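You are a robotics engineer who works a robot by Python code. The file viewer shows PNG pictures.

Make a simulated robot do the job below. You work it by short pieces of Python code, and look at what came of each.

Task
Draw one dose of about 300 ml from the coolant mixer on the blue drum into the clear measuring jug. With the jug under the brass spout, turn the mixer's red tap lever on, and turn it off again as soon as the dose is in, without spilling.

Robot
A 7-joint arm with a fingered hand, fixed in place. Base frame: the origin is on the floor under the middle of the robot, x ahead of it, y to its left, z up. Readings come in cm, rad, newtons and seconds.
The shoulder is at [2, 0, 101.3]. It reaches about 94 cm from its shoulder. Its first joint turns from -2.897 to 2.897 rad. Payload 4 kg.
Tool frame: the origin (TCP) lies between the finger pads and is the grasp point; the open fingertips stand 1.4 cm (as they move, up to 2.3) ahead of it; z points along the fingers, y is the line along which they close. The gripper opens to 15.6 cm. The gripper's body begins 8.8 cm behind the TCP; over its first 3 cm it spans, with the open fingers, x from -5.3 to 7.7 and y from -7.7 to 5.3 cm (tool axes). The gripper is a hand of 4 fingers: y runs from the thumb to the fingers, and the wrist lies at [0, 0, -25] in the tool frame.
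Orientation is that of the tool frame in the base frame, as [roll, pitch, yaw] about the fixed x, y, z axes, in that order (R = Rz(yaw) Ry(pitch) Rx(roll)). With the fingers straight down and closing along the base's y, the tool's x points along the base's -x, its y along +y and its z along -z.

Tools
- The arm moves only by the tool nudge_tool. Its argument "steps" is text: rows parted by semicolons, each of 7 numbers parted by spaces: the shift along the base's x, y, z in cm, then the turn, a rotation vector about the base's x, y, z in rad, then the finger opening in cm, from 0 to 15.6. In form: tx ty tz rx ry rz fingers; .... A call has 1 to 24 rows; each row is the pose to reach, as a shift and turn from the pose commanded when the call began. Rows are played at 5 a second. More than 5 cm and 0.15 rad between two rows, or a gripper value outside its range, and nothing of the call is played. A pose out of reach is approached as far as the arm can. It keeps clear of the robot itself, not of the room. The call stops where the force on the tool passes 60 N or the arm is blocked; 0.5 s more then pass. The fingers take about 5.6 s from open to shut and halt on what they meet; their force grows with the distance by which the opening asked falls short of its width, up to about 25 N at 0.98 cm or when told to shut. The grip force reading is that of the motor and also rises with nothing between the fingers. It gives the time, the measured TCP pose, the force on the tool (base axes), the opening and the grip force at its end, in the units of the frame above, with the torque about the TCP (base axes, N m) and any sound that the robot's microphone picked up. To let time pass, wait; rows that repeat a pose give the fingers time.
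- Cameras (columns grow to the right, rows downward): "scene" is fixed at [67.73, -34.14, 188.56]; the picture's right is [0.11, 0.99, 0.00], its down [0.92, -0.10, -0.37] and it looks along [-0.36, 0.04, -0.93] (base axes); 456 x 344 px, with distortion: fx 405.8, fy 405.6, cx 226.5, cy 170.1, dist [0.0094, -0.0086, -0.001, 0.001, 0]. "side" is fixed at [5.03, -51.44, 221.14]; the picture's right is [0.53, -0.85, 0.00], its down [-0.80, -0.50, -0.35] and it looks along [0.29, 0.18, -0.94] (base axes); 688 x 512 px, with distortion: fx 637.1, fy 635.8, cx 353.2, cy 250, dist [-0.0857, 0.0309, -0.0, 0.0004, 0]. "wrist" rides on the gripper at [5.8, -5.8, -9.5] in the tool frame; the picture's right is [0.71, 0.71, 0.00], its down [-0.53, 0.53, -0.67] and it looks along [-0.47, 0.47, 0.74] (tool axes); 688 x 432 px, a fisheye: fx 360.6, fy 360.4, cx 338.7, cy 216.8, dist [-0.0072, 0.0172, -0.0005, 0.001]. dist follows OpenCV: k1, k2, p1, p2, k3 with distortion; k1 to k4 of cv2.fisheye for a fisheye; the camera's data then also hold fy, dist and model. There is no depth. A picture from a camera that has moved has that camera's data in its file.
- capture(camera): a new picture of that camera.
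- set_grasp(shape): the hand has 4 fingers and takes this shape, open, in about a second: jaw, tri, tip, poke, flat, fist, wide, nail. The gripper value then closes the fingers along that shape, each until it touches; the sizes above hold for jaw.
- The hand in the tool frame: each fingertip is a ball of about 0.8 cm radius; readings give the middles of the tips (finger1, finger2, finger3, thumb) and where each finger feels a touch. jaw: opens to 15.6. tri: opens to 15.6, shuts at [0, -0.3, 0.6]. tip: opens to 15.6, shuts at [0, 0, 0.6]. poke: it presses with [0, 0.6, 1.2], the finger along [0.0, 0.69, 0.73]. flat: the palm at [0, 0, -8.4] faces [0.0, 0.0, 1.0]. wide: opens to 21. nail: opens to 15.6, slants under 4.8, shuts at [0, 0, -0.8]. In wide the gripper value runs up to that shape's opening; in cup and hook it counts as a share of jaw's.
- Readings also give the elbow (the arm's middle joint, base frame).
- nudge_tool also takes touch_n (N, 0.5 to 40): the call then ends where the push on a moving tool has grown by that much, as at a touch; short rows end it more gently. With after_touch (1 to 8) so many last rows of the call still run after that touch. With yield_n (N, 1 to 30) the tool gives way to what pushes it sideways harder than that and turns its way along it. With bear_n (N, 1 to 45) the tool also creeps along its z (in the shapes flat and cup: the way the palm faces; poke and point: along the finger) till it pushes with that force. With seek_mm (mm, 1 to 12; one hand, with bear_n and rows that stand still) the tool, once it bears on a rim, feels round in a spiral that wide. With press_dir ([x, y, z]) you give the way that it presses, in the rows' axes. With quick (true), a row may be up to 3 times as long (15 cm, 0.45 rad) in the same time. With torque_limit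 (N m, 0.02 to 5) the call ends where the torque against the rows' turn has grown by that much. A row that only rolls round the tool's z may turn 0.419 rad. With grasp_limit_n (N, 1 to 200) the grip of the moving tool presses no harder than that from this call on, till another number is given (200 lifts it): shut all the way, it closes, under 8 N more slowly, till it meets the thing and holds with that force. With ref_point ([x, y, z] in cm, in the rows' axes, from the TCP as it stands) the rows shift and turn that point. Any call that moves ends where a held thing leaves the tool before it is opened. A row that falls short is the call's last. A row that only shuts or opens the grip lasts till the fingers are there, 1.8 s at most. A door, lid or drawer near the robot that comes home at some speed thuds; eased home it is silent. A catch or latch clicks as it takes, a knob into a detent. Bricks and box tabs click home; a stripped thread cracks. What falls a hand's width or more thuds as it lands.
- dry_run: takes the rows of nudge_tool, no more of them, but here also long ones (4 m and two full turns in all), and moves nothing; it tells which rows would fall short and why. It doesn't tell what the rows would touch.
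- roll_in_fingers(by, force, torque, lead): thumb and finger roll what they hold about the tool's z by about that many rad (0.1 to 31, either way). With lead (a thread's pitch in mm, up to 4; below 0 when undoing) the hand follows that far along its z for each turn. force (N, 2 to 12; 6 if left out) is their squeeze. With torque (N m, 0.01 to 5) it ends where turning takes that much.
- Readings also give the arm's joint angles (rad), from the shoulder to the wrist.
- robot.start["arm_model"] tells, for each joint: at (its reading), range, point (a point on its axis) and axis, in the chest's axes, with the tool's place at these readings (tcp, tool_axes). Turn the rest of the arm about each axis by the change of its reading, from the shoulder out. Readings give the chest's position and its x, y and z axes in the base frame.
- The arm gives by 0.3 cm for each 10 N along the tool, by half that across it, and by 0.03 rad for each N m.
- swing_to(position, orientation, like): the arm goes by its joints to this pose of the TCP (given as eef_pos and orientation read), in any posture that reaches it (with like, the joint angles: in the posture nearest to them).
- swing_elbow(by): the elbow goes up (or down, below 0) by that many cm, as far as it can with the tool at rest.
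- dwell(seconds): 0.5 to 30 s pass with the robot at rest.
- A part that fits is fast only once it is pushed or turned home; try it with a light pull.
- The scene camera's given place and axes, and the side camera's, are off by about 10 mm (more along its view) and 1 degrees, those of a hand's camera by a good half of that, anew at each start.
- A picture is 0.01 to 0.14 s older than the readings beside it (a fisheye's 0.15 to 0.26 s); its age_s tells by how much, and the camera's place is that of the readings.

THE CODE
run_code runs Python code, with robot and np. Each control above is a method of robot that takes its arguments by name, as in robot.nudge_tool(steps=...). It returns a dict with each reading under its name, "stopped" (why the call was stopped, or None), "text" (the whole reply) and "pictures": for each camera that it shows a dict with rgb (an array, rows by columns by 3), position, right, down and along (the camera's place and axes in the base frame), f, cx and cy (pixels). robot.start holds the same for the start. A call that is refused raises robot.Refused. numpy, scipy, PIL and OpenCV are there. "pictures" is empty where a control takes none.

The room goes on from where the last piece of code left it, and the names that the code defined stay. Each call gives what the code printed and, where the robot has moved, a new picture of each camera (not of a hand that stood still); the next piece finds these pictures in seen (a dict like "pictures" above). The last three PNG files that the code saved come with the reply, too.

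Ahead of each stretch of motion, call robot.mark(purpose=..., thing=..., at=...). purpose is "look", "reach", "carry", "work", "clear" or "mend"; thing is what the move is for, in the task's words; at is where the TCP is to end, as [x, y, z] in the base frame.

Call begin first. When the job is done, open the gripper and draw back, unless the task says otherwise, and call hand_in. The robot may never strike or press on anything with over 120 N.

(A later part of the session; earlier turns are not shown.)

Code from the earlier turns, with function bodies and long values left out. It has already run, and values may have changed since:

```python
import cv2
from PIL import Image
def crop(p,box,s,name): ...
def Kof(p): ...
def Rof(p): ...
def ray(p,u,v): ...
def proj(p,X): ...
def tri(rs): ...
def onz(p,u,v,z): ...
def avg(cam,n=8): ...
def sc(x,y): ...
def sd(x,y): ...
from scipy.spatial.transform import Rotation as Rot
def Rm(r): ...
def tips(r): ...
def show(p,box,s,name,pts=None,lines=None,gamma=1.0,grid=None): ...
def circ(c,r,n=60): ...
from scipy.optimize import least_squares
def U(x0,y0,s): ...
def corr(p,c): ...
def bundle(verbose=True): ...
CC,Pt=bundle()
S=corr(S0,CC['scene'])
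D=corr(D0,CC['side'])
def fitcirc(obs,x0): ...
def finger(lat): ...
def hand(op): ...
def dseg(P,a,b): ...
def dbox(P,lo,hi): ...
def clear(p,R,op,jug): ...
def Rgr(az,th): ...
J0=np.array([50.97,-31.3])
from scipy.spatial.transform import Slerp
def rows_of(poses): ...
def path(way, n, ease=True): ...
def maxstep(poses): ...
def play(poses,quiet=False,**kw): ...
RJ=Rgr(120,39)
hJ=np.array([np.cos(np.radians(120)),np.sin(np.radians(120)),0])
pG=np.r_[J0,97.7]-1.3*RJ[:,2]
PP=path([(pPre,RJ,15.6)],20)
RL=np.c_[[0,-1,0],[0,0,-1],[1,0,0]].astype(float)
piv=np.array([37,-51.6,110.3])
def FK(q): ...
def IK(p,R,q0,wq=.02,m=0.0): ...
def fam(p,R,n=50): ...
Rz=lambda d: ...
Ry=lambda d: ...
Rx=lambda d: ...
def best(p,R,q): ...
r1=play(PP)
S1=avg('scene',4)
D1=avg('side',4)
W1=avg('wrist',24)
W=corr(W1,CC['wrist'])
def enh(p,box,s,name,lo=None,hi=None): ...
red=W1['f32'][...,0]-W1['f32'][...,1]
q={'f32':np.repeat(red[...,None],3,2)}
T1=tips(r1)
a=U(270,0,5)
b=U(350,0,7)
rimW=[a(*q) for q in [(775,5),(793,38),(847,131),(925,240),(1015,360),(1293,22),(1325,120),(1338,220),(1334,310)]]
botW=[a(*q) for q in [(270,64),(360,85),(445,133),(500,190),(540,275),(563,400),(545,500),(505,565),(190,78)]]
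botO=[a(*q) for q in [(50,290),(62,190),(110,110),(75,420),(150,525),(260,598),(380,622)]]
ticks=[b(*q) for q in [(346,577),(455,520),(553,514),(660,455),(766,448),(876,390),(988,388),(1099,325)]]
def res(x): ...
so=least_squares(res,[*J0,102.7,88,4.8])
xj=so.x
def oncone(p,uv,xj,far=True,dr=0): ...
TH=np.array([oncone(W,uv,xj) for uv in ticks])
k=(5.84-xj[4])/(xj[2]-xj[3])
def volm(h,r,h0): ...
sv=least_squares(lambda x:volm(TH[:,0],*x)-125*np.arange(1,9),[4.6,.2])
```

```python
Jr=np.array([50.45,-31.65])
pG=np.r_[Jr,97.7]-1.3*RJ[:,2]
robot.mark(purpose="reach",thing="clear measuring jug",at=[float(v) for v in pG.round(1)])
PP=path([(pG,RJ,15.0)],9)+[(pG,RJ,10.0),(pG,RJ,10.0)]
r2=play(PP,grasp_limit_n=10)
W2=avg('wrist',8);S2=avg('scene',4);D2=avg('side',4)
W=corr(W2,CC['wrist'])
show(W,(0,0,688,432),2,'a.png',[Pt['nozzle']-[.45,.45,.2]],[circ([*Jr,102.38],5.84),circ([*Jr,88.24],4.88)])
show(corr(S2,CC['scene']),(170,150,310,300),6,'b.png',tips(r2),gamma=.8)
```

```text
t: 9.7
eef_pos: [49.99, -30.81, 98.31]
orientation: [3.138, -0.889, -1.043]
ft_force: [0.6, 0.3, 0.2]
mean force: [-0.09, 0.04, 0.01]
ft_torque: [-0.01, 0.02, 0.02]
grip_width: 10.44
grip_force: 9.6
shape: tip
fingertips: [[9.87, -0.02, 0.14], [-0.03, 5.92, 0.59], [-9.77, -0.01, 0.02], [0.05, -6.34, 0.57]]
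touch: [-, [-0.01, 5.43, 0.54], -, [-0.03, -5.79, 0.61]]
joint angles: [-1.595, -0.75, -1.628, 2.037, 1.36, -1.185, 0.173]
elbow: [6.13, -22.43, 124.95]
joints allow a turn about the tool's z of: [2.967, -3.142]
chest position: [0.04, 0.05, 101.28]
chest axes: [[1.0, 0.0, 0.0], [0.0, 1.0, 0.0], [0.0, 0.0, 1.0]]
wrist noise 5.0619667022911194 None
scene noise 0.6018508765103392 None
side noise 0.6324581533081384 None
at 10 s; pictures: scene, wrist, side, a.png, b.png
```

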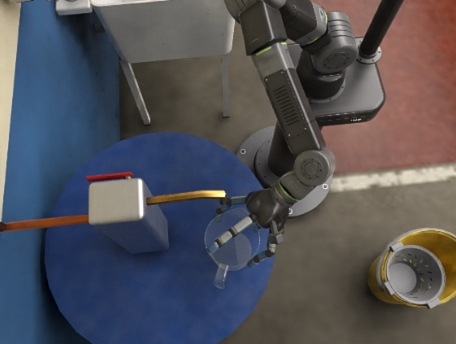

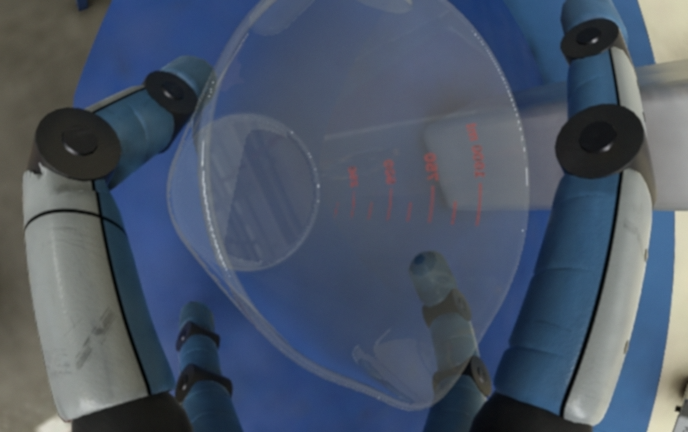

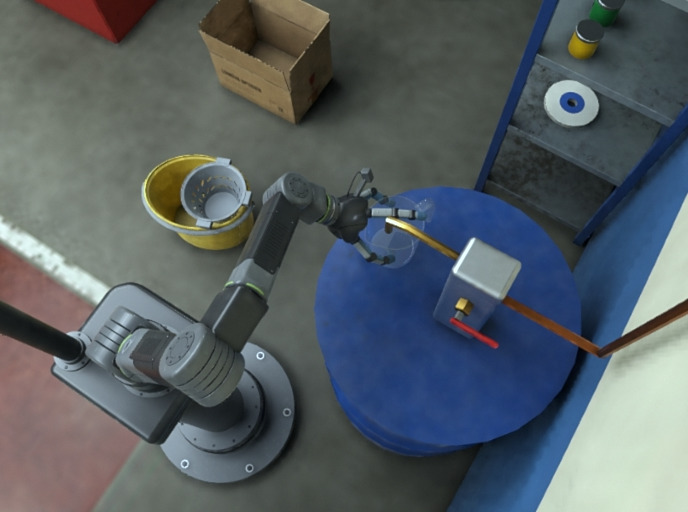

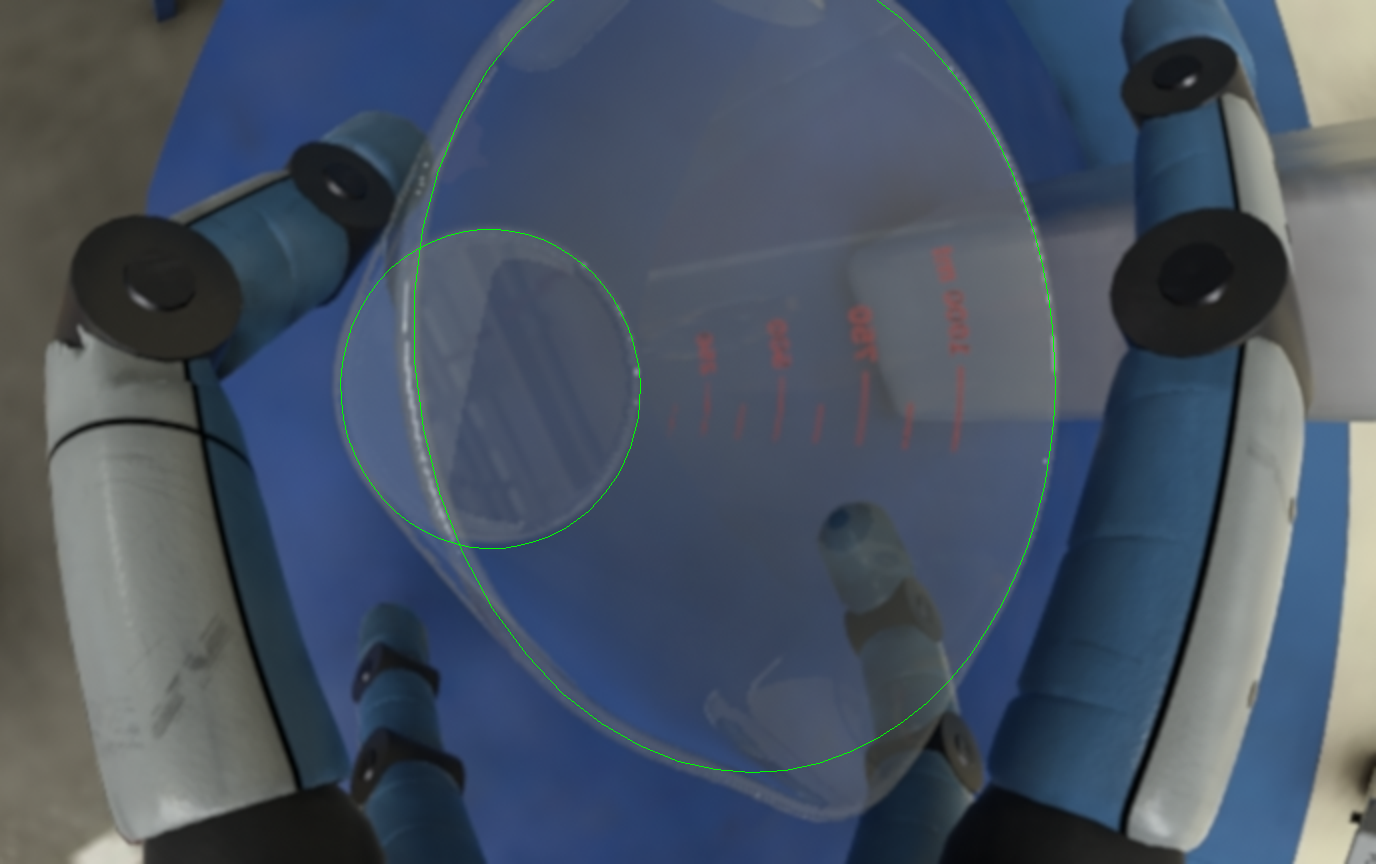

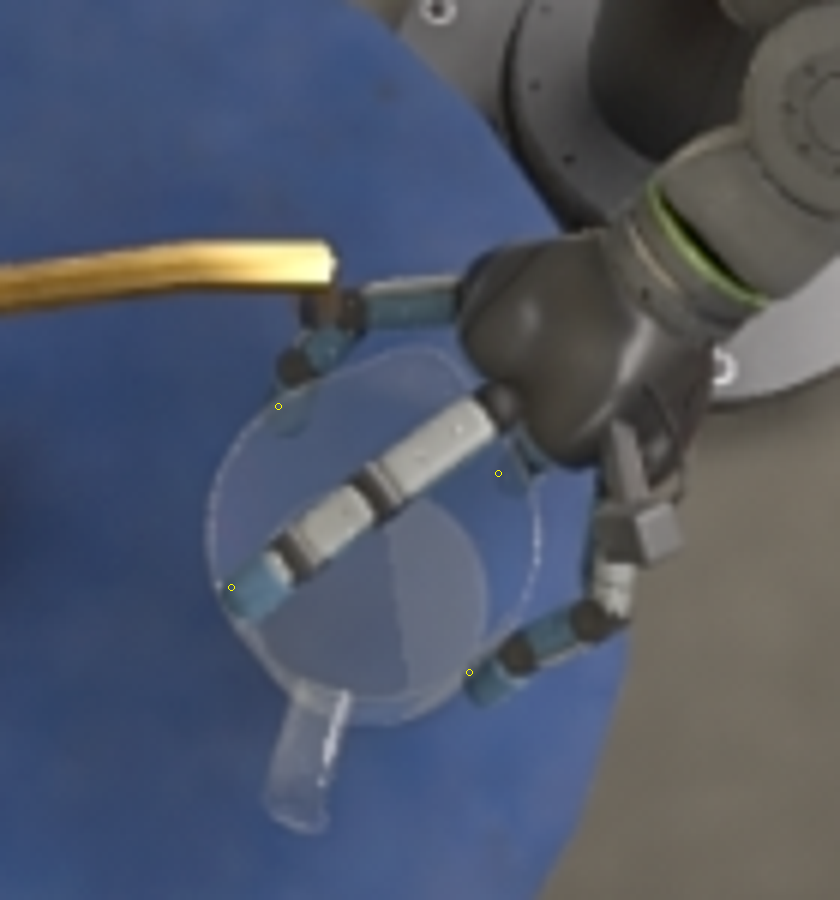

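```python
dJ=np.array([-5.5,-1.45,0]); pE=pG+dJ
robot.mark(purpose="carry",thing="clear measuring jug",at=[float(v) for v in pE.round(1)])
PP=[(pG+dJ*t+[0,0,h],RJ,10.0) for t,h in [(0,.3),(.04,.6),(.14,.7),(.28,.7),(.43,.7),(.58,.7),(.73,.7),(.87,.7),(.96,.55),(1,.25),(1,0.0)]]
r3=play(PP,touch_n=8)
W3=avg('wrist',6);S3=avg('scene',4);D3=avg('side',4)
N=Pt['nozzle']
L=[circ([N[0],N[1],102.74],5.84),circ([N[0],N[1],88.05],4.8),np.array([N,[N[0],N[1],88]])]
show(corr(S3,CC['scene']),(160,140,300,290),6,'a.png',None,L,gamma=.8)
show(corr(D3,CC['side']),(310,180,450,300),7,'b.png',None,L,gamma=.8)
```

```text
t: 13.2
eef_pos: [44.55, -32.34, 98.45]
orientation: [3.139, -0.891, -1.046]
ft_force: [0.2, 0.6, -1.1]
ft_torque: [0.01, 0.03, 0.0]
grip_width: 11.47
grip_force: 9.5
shape: tip
fingertips: [[9.1, 0.01, 0.32], [-0.03, 5.92, 0.59], [-9.04, 0.02, 0.34], [0.01, -6.44, 0.72]]
touch: [-, [-0.05, 5.23, 0.62], -, [0.03, -5.92, 0.68]]
joint angles: [-1.335, -0.737, -1.48, 2.189, 1.356, -1.134, 0.159]
elbow: [0.79, -21.86, 125.62]
joints allow a turn about the tool's z of: [2.967, -3.142]
chest position: [0.04, 0.05, 101.28]
chest axes: [[1.0, 0.0, 0.0], [0.0, 1.0, 0.0], [0.0, 0.0, 1.0]]
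wrist noise 4.3727382624818345 None
scene noise 0.6033323585456356 None
side noise 0.6321926372890344 None
at 13 s; pictures: scene, wrist, side, a.png, b.png
```

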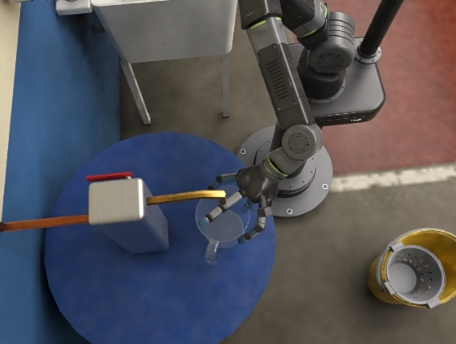

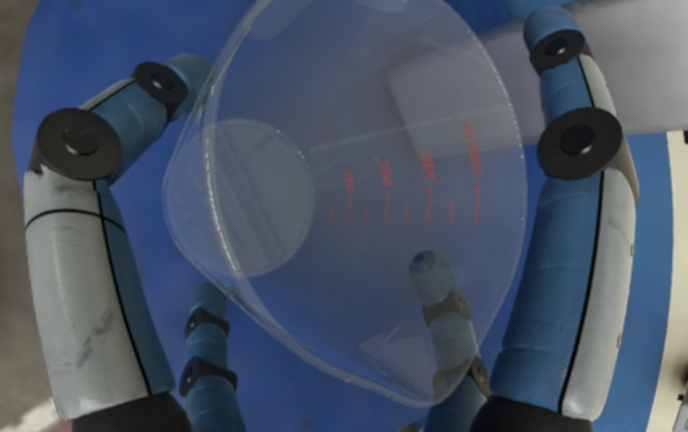

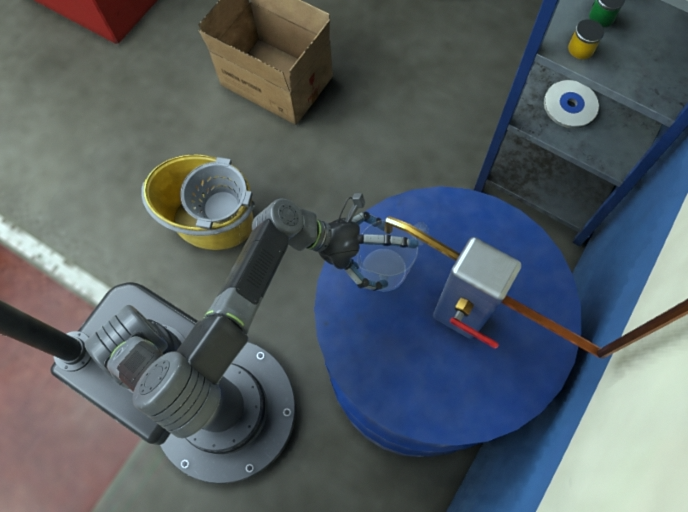

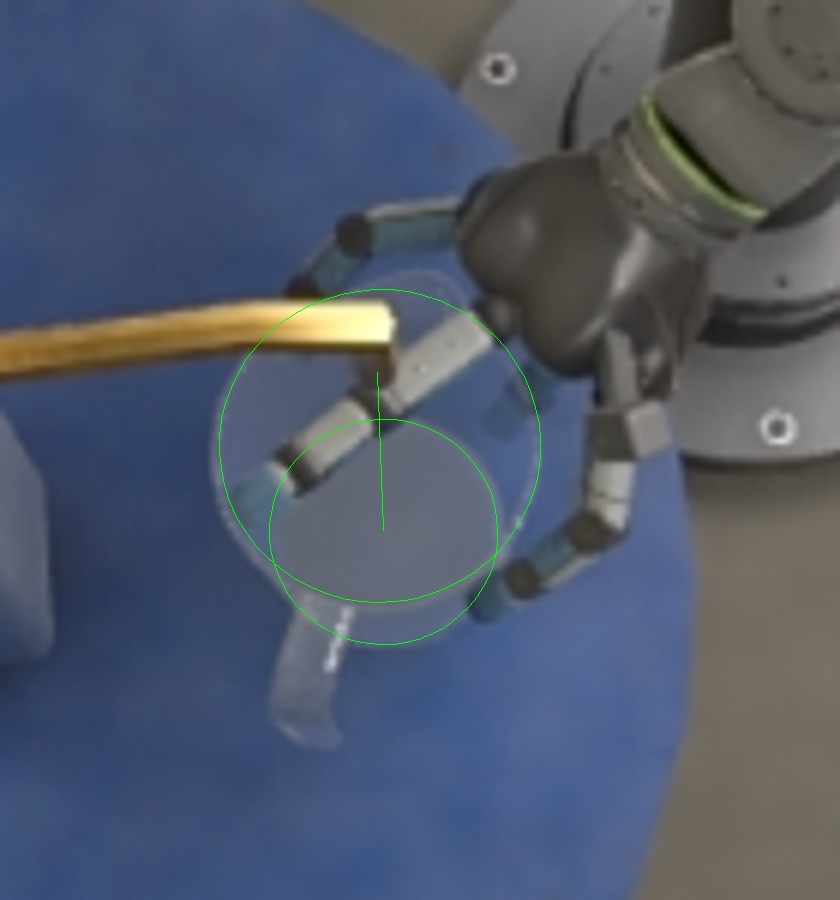

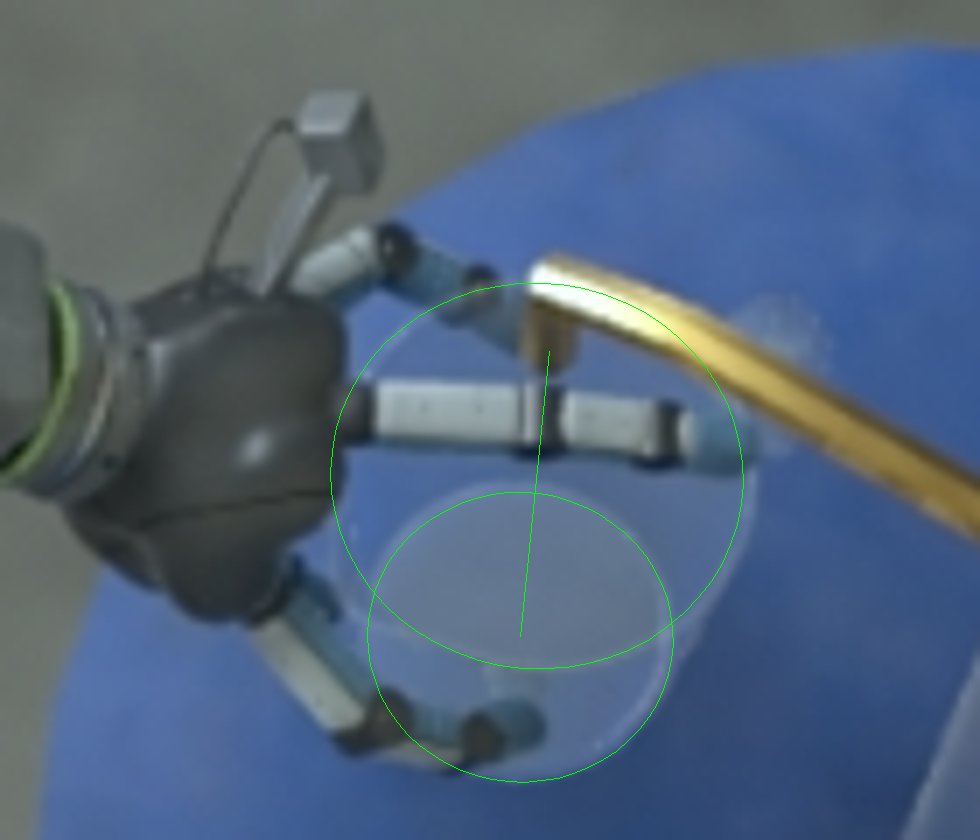

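```python
q3=np.array(r3['joint angles'])
JN=np.array([45.1,-33.0])
pOut=pE+12.5*hJ+[-.5,0,2.0]
qo,e=IK(pOut,RJ,q3);print(pOut,qo,e)
for tgt,yaw,ql in [([29,-56.5,110.3],-8,[-0.8,-1.17,-1.7,1.6,0.58,0.64,1.35])]:
    ql=best(np.array(tgt),Rz(yaw)@RL,np.array(ql));print(ql);ql=ql[1]
    for t in np.linspace(0,1,11):
        p,R,pts=FK(qo*(1-t)+ql*t); print(round(t,1),p.round(1),pts[3].round(0),list(clear(p,R,15.6,JN).items())[:3])
print(robot.dry_run(steps=rows_of([(pOut,RJ,15.6)]))['text'])
c=U(0,0,3)
for z in (80,85,90): print(z,onz(S,*c(710,0),z),onz(S,*c(290,18),z))
o,d=ray(S,*c(290,18)); print([ (o+d*(x-o[0])/d[0]).round(1) for x in (-30,-28,-26)])
```

```text
[ 37.69 -21.4  100.52] [-1.19 -0.79 -1.06  2.46  1.52 -1.4   0.29] 1.47948228379107e-05
(0.25, array([-0.76, -1.19, -1.69,  1.58,  0.52,  0.71,  1.39]), array([-17., -24., 113.]))
0.0 [ 37.7 -21.4 100.5] [ -3. -22. 125.] [('f3-drum', 3.6), ('f1-spout', 6.2), ('f1-jug', 6.4)]
0.1 [ 42.3 -24.3 102.3] [ -4. -22. 124.] [('f1-spout', 1.4), ('f2-jug', 4.1), ('f3-drum', 5.8)]
0.2 [ 45.8 -28.  104.9] [ -6. -23. 123.] [('f2-jug', -0.8), ('f1-spout', 0.9), ('cam-spout', 5.0)]
0.3 [ 48.  -32.4 107.8] [ -7. -24. 122.] [('f1-spout', 0.3), ('f2-jug', 0.9), ('cam-spout', 1.5)]
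0.4 [ 48.7 -37.2 110.6] [ -9. -24. 121.] [('th-spout', -1.2), ('f1-spout', -0.7), ('f1-mixer', -0.6)]
0.5 [ 47.9 -41.9 113. ] [-10. -24. 120.] [('f3-spout', -1.1), ('f1-mixer', -0.9), ('f2-mixer', 1.5)]
0.6 [ 45.9 -46.3 114.6] [-12. -24. 118.] [('f2-mixer', -1.0), ('f1-mixer', -0.3), ('f3-spout', 1.7)]
0.7 [ 42.7 -50.2 115.2] [-13. -24. 117.] [('f2-mixer', -0.8), ('f3-spout', 1.7), ('th-mixer', 2.1)]
0.8 [ 38.7 -53.2 114.7] [-15. -24. 116.] [('f2-mixer', 1.9), ('th-mixer', 3.1), ('f3-mixer', 3.5)]
0.9 [ 34.  -55.5 113. ] [-16. -24. 114.] [('f3-mixer', 5.8), ('f2-mixer', 6.2), ('th-mixer', 6.5)]
1.0 [ 28.8 -56.7 110.3] [-17. -24. 113.] [('f3-mixer', 11.5), ('f2-mixer', 11.5), ('th-mixer', 11.5)]
every row is in reach
fingertips at the last pose, as now bent (base frame): [[40.7, -26.7, 107.3], [32.8, -24.8, 100.1], [35.0, -16.8, 93.1], [43.5, -18.7, 100.0]]
80 [-34.13 -21.01  80.  ] [-36.1  -68.33  80.  ]
85 [-29.45 -21.6   85.  ] [-31.33 -66.74  85.  ]
90 [-24.78 -22.18  90.  ] [-26.56 -65.15  90.  ]
[array([-30. , -66.3,  86.4]), array([-28. , -65.6,  88.5]), array([-26. , -65. ,  90.6])]
at 13 s; pictures: scene, wrist, side
```

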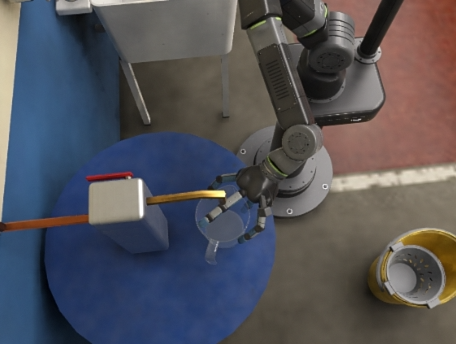

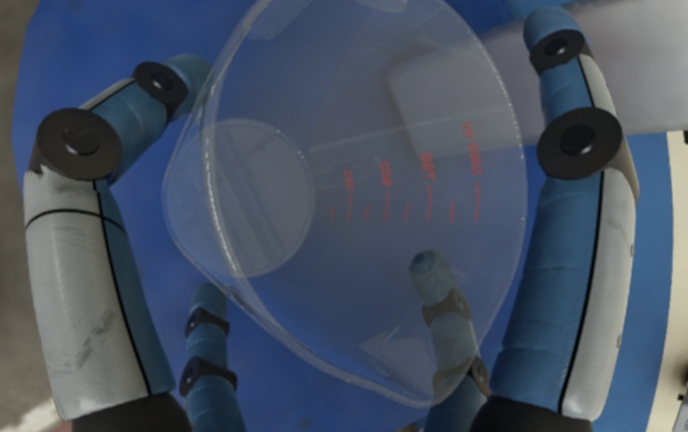

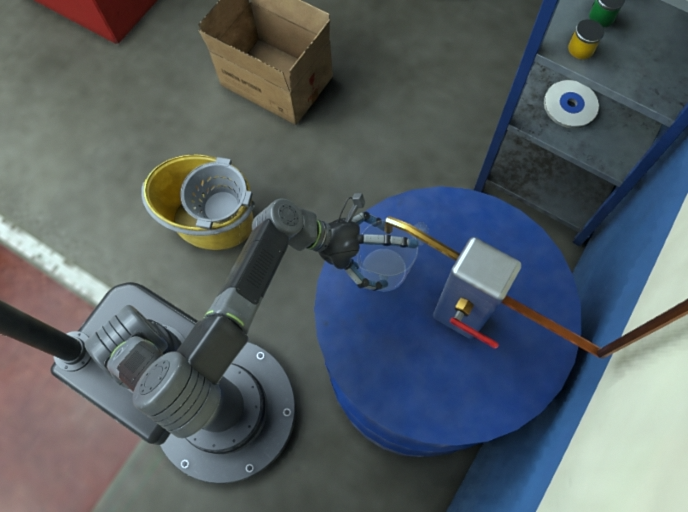

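```python
pOut=pE+11*hJ+[-.5,0,1.5]
robot.mark(purpose="clear",thing="clear measuring jug",at=[float(v) for v in pOut.round(1)])
pD=pE+[0,0,-.15]
PP=[(pD,RJ,10.0),(pD,RJ,15.6),(pD,RJ,15.6)]+[(pD+(pOut-pD)*[t,t,t*t],RJ,15.6) for t in (.05,.15,.3,.47,.65,.83,1)]
for p,R,g in PP[2:]: print(list(clear(p,R,g,JN).items())[:3])
r4=play(PP)
W4=avg('wrist',6);S4=avg('scene',4);D4=avg('side',4)
show(corr(S4,CC['scene']),(160,140,300,290),6,'a.png',None,L,gamma=.8)
show(corr(D4,CC['side']),(310,180,450,300),7,'b.png',None,L,gamma=.8)
```

```text
[('th-jug', 1.3), ('f3-drum', 1.5), ('f2-jug', 1.6)]
[('f3-drum', 1.5), ('th-jug', 1.6), ('f1-spout', 2.0)]
[('f3-drum', 1.5), ('f1-spout', 2.1), ('th-jug', 2.2)]
[('f3-drum', 1.6), ('f1-spout', 2.1), ('th-jug', 2.7)]
[('f3-drum', 1.8), ('f1-spout', 2.4), ('th-jug', 3.6)]
[('f3-drum', 2.2), ('f1-spout', 2.8), ('th-jug', 4.8)]
[('f3-drum', 2.6), ('f1-spout', 3.7), ('f1-jug', 5.5)]
[('f3-drum', 3.1), ('f1-spout', 5.0), ('f1-jug', 5.7)]
t: 16.7
eef_pos: [38.46, -22.83, 99.92]
orientation: [3.141, -0.891, -1.046]
ft_force: [0.1, -0.3, -0.4]
ft_torque: [0.0, -0.02, 0.01]
grip_width: 15.57
grip_force: 0.0
shape: tip
fingertips: [[11.48, -0.05, -1.12], [0.03, 8.52, 0.66], [-11.45, 0.01, -1.02], [0.01, -8.54, 0.57]]
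joint angles: [-1.159, -0.738, -1.107, 2.44, 1.504, -1.309, 0.279]
elbow: [-2.95, -19.89, 126.84]
joints allow a turn about the tool's z of: [2.793, -3.316]
chest position: [0.04, 0.05, 101.28]
chest axes: [[1.0, 0.0, 0.0], [0.0, 1.0, 0.0], [0.0, 0.0, 1.0]]
wrist noise 2.89098036548237 None
scene noise 0.6031398866629628 None
side noise 0.6326743222669744 None
at 17 s; pictures: scene, wrist, side, a.png, b.png
```

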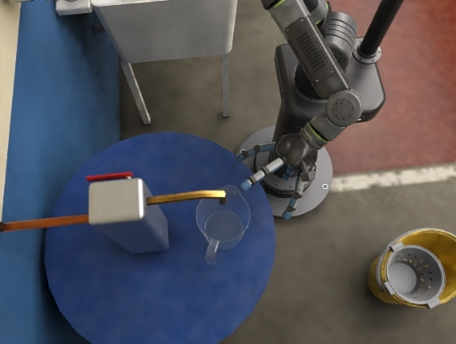

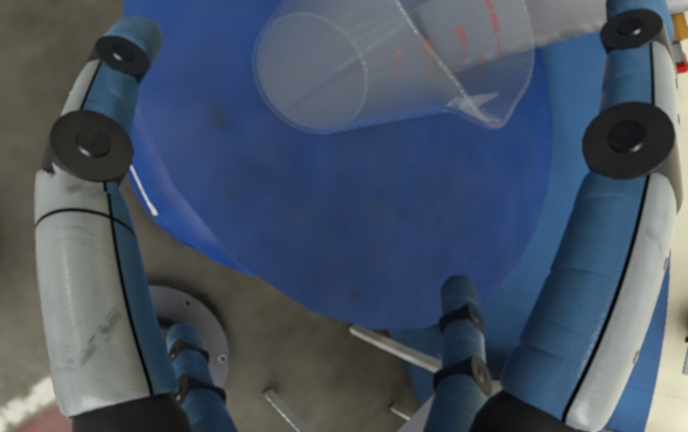

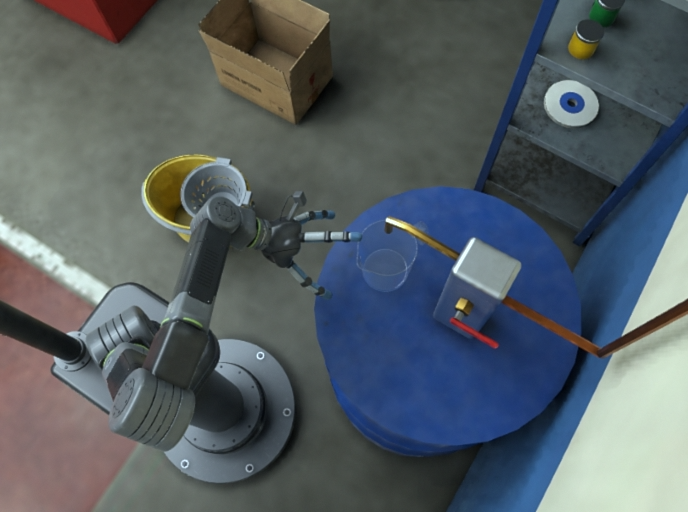

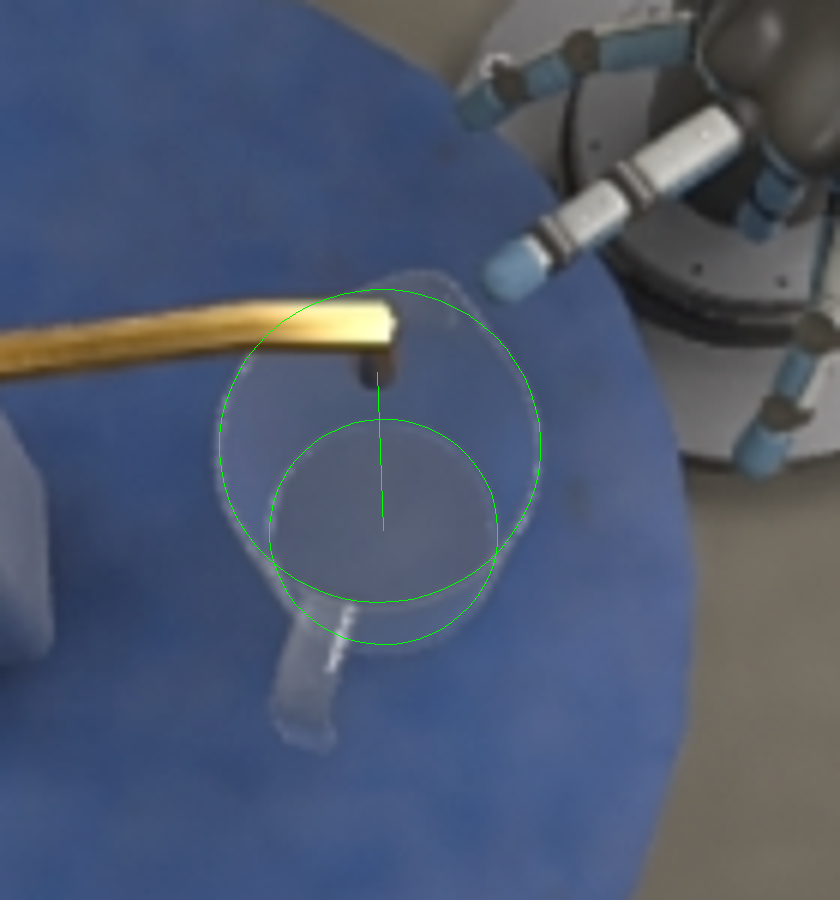

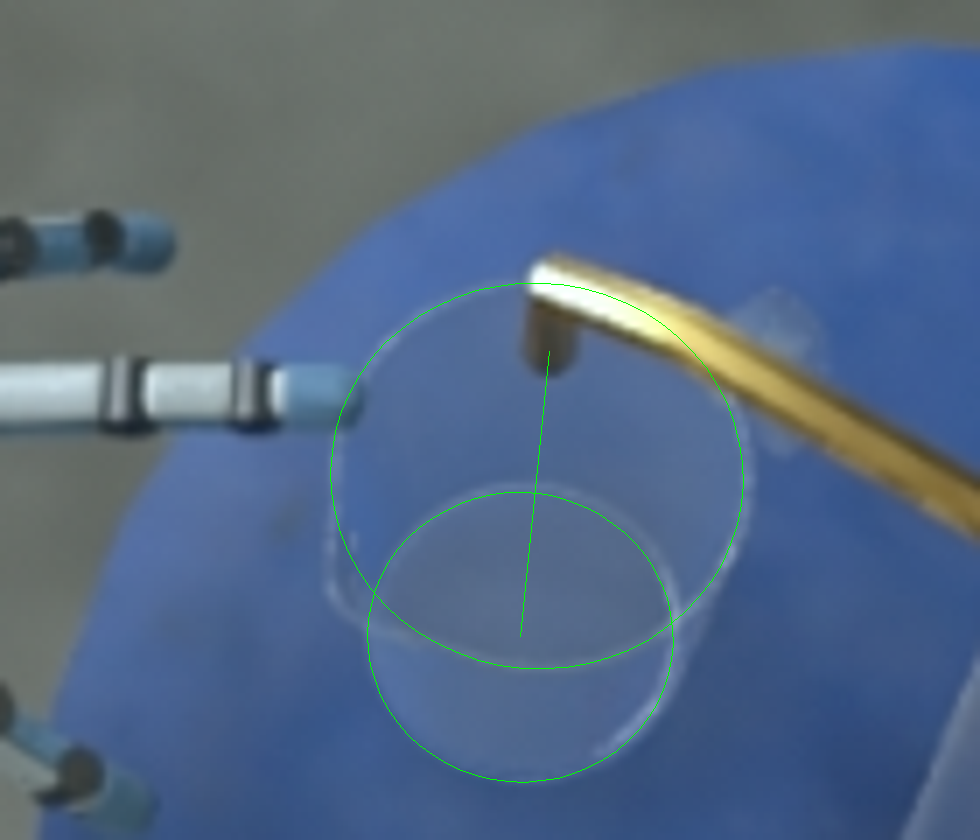

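```python
pLp=np.array([29.5,-56.5,110.3]); RLp=Rz(-10)@RL
pLg=np.array([37,-57.5,110.3])
def route(pitch,yaw=-35,z=110,n=21):
    R1=Rz(yaw)@Ry(pitch)@RL; sl=Slerp([0,1],Rot.from_matrix([RJ,R1]))
    return path([([30,-32,105],sl(.45).as_matrix(),12),([27,-48,z],R1,8),(pLp,RLp,5.5)],n)
for pitch in (15,10,5,0,-5,-10,-15):
    PP=route(pitch)
    t=robot.dry_run(steps=rows_of(PP+[(pLg,RL,5.5),(piv+Rx(-45)@[0,-6,0],Rx(-45)@RL,2),(piv+Rx(45)@[0,-6,0],Rx(45)@RL,2)]))['text'].split('\n')[0]
    print(pitch,np.round(maxstep(PP),2),t)
```

```text
15 [2.28 0.1 ] would fall short: row 20, 21, 22, 23, 24 (row 20: joint 2, 5 at its end (1 is at the shoulder); short by 0.7 cm and 0.052 rad; another posture of the arm reaches the last pose)
10 [2.2 0.1] would fall short: row 5, 6, 7, 20, 21, 22, 23, 24 (row 5: joint 4 at its end (1 is at the shoulder); short by 0.9 cm and 0.052 rad; another posture of the arm reaches the last pose)
5 [2.14 0.1 ] would fall short: row 5, 6, 7, 8 (row 5: joint 4 at its end (1 is at the shoulder); short by 2.0 cm and 0.105 rad; another posture of the arm reaches the last pose)
0 [2.15 0.11] would fall short: row 4, 5, 6, 7, 8, 9, 10, 11 (row 4: joint 4 at its end (1 is at the shoulder); short by 0.9 cm and 0.052 rad; another posture of the arm reaches the last pose)
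-5 [2.17 0.11] would fall short: row 4, 5, 6, 7, 8, 9, 10, 11, 12, 13 (row 4: joint 4 at its end (1 is at the shoulder); short by 1.5 cm and 0.087 rad; another posture of the arm reaches the last pose)
-10 [2.13 0.11] would fall short: row 4, 5, 6, 7, 8, 9, 10, 11, 12, 13, 14, 18, 19, 20, 21, 22, 23, 24 (row 4: joint 4 at its end (1 is at the shoulder); short by 2.0 cm and 0.122 rad; another posture of the arm reaches the last pose)
-15 [2.15 0.12] would fall short: row 3, 4, 5, 6, 7, 8, 9, 10, 11, 12, 13, 14, 15, 17, 18, 19, 20, 21, 22, 23, 24 (row 3: joint 4 at its end (1 is at the shoulder); short by 0.5 cm and 0.035 rad; another posture of the arm reaches the last pose)
at 17 s; pictures: scene, wrist, side
```

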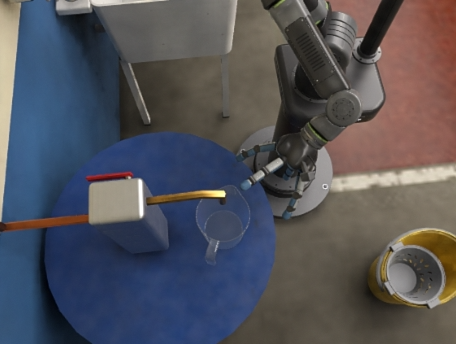

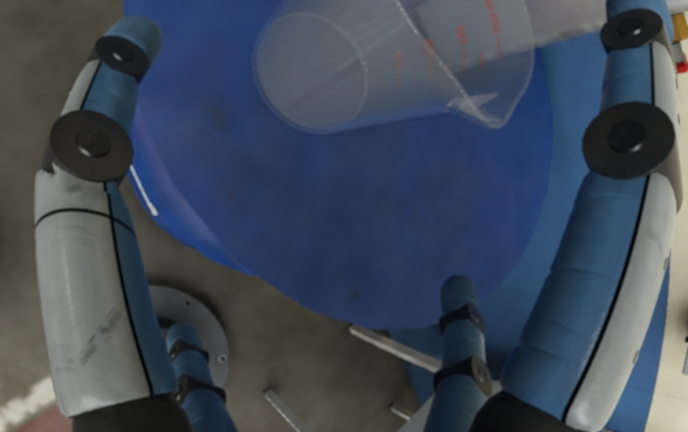

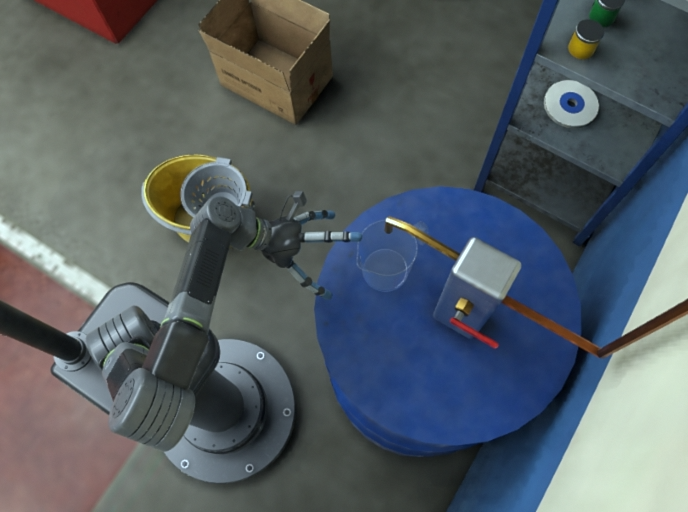

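```python
def route(pitch,p1=30,yaw=-35,z=110,n=21):
    R1=Rz(yaw)@Ry(pitch)@RL
    Ra=Rz(-48)@Ry(p1)@Rx(-50)@RL
    return path([([30.5,-33,106],Ra,12),([27,-48,z],R1,8),(pLp,RLp,5.5)],n)
print(Rot.from_matrix(RJ@RL.T).as_euler('ZYX',degrees=True))
for p1 in (30,35):
  for pitch in (6,3,0,-3):
    PP=route(pitch,p1)
    t=robot.dry_run(steps=rows_of(PP+[(pLg,RL,5.5),(piv+Rx(-45)@[0,-6,0],Rx(-45)@RL,2),(piv+Rx(45)@[0,-6,0],Rx(45)@RL,2)]))['text'].split('\n')[0]
    print(p1,pitch,np.round(maxstep(PP),2),t, min(np.linalg.norm(p-25*R[:,2]-[2,0,101.3]) for p,R,g in PP).round(1))
for p,R,g in route(1,30): print(p.round(1),list(clear(p,R,g,JN).items())[:3])
```

```text
[-60.  39. -90.]
30 6 [2.48 0.1 ] every row is in reach 27.8
30 3 [2.52 0.1 ] every row is in reach 27.8
30 0 [2.56 0.11] every row is in reach 27.8
30 -3 [2.61 0.11] every row is in reach 27.8
35 6 [2.61 0.1 ] every row is in reach 29.3
35 3 [2.64 0.11] every row is in reach 29.3
35 0 [2.69 0.11] every row is in reach 29.4
35 -3 [2.74 0.11] every row is in reach 29.4
[ 37.9 -23.4 100.5] [('f3-drum', 3.5), ('f1-spout', 4.9), ('f1-jug', 6.2)]
[ 36.7 -24.9 101.3] [('f3-drum', 4.4), ('th-jug', 4.8), ('f1-spout', 5.7)]
[ 35.2 -26.6 102.4] [('th-jug', 2.9), ('f3-drum', 5.5), ('f1-spout', 7.9)]
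[ 33.8 -28.4 103.5] [('th-jug', 2.5), ('f3-drum', 6.8), ('th-spout', 8.9)]
[ 32.5 -30.1 104.5] [('th-jug', 3.6), ('th-spout', 7.7), ('f3-drum', 8.0)]
[ 31.3 -31.8 105.4] [('th-jug', 5.0), ('th-spout', 7.4), ('f3-drum', 9.3)]
[ 30.2 -33.5 106.2] [('th-jug', 6.6), ('th-spout', 8.2), ('f3-jug', 8.7)]
[ 29.2 -35.1 107. ] [('f3-jug', 8.1), ('th-jug', 8.4), ('th-spout', 9.5)]
[ 28.4 -36.6 107.6] [('f3-jug', 7.6), ('th-jug', 10.1), ('th-spout', 11.1)]
[ 27.7 -38.2 108.2] [('f3-jug', 7.3), ('th-jug', 11.8), ('th-mixer', 12.1)]
[ 27.2 -39.7 108.6] [('f3-jug', 7.1), ('th-mixer', 11.9), ('th-spout', 13.3)]
[ 26.9 -41.3 109. ] [('f3-jug', 7.2), ('th-mixer', 11.8), ('f3-spout', 13.7)]
[ 26.7 -42.9 109.4] [('f3-jug', 7.5), ('th-mixer', 11.9), ('f3-spout', 13.1)]
[ 26.6 -44.6 109.6] [('f3-jug', 8.1), ('th-mixer', 12.1), ('f3-spout', 12.7)]
[ 26.7 -46.3 109.9] [('f3-jug', 8.8), ('th-mixer', 12.4), ('f3-spout', 12.5)]
[ 27.  -48.2 110. ] [('f3-jug', 9.8), ('f3-mixer', 11.4), ('th-mixer', 12.5)]
[ 27.5 -50.1 110.1] [('f3-jug', 10.7), ('f3-mixer', 11.0), ('th-mixer', 12.0)]
[ 28.1 -52.2 110.2] [('f3-mixer', 10.6), ('f2-mixer', 11.4), ('th-mixer', 11.4)]
[ 28.7 -54.3 110.3] [('f3-mixer', 10.4), ('th-mixer', 10.6), ('f2-mixer', 10.7)]
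[ 29.2 -55.8 110.3] [('f2-mixer', 10.1), ('th-mixer', 10.1), ('f3-mixer', 10.4)]
[ 29.5 -56.5 110.3] [('f2-mixer', 9.9), ('th-mixer', 9.9), ('f3-mixer', 10.5)]
at 17 s; pictures: scene, wrist, side
```

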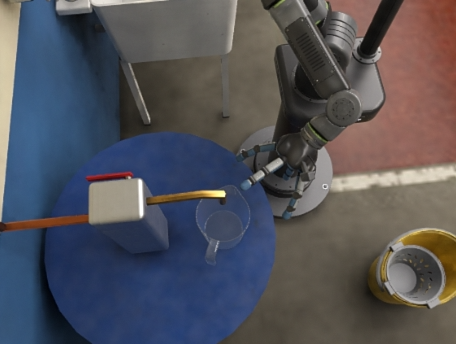

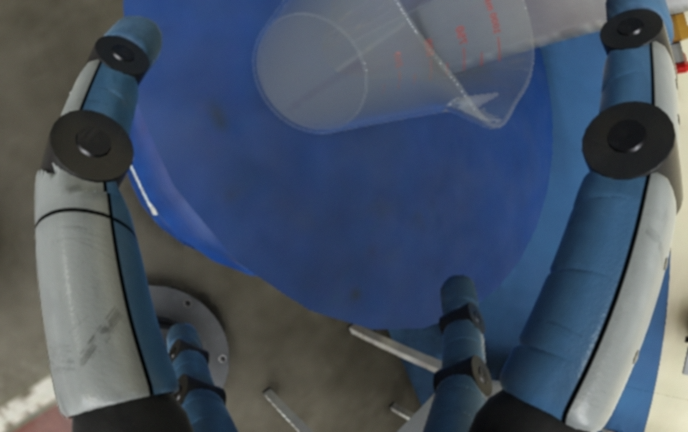

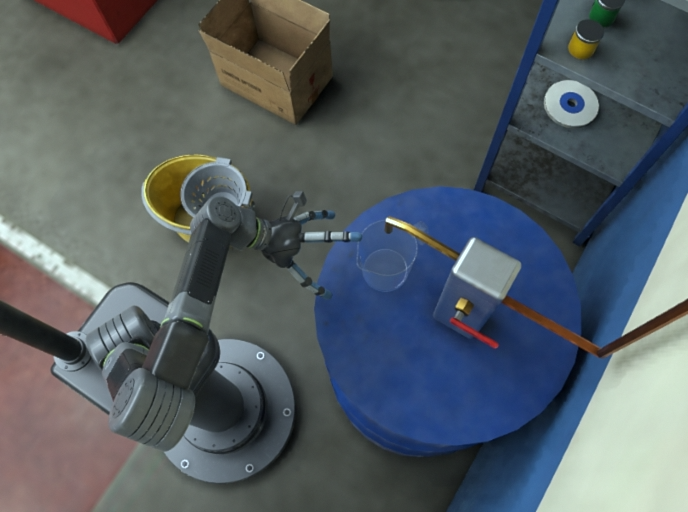

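```python
PP=path([([33,-26.5,104.5],Rz(-55)@Ry(37)@Rx(-72)@RL,13),([29,-35,108],Rz(-47)@Ry(30)@Rx(-45)@RL,10.5),([27,-48,110],Rz(-35)@Ry(2)@RL,7),(pLp,RLp,5.5)],21)
t=robot.dry_run(steps=rows_of(PP+[(pLg,RL,5.5),(piv+Rx(-45)@[0,-6,0],Rx(-45)@RL,2),(piv+Rx(45)@[0,-6,0],Rx(45)@RL,2)]))['text'].split('\n')[0]
cl=[min(clear(p,R,g,JN).values()) for p,R,g in PP]; print(t,maxstep(PP),cl)
if t.startswith('every') and min(cl)>3:
    robot.mark(purpose="reach",thing="red tap lever",at=[37.0,-57.5,110.3])
    r5=play(PP)
    W5=avg('wrist',12);S5=avg('scene',4);D5=avg('side',4)
    show(corr(W5,CC['wrist']),(0,0,688,432),2,'a.png',[Pt[n] for n in ('lever tip','lever root','base c1','nozzle')],L)
    show(corr(S5,CC['scene']),(40,90,200,240),6,'b.png',tips(r5),gamma=.8)
    show(corr(D5,CC['side']),(370,280,540,440),6,'c.png',tips(r5),gamma=.8)
```

```text
every row is in reach (np.float64(3.0538903739493906), 0.10532899846493632) [3.9, 5.2, 4.2, 4.6, 5.7, 6.9, 8.1, 8.1, 7.4, 7.1, 7.1, 7.3, 7.7, 8.2, 8.9, 9.8, 10.7, 10.7, 10.4, 10.1, 9.9]
t: 21.4
eef_pos: [29.46, -56.64, 110.22]
orientation: [-1.572, 0.004, -1.744]
ft_force: [-0.5, -0.1, -0.4]
ft_torque: [0.0, -0.01, -0.01]
grip_width: 5.55
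grip_force: 0.0
shape: tip
fingertips: [[11.4, -0.04, -1.08], [0.0, 3.48, 0.65], [-11.19, 0.03, -0.87], [-0.02, -3.47, 0.61]]
joint angles: [-0.78, -1.047, -1.813, 1.616, 0.792, 0.733, 1.225]
elbow: [-15.75, -22.75, 116.85]
joints allow a turn about the tool's z of: [1.92, -4.712]
chest position: [0.04, 0.05, 101.28]
chest axes: [[1.0, 0.0, 0.0], [0.0, 1.0, 0.0], [0.0, 0.0, 1.0]]
wrist noise 3.6208443641250274 None
scene noise 0.6033381653365752 None
side noise 0.6321507617697487 None
at 21 s; pictures: scene, wrist, side, a.png, b.png, c.png
```

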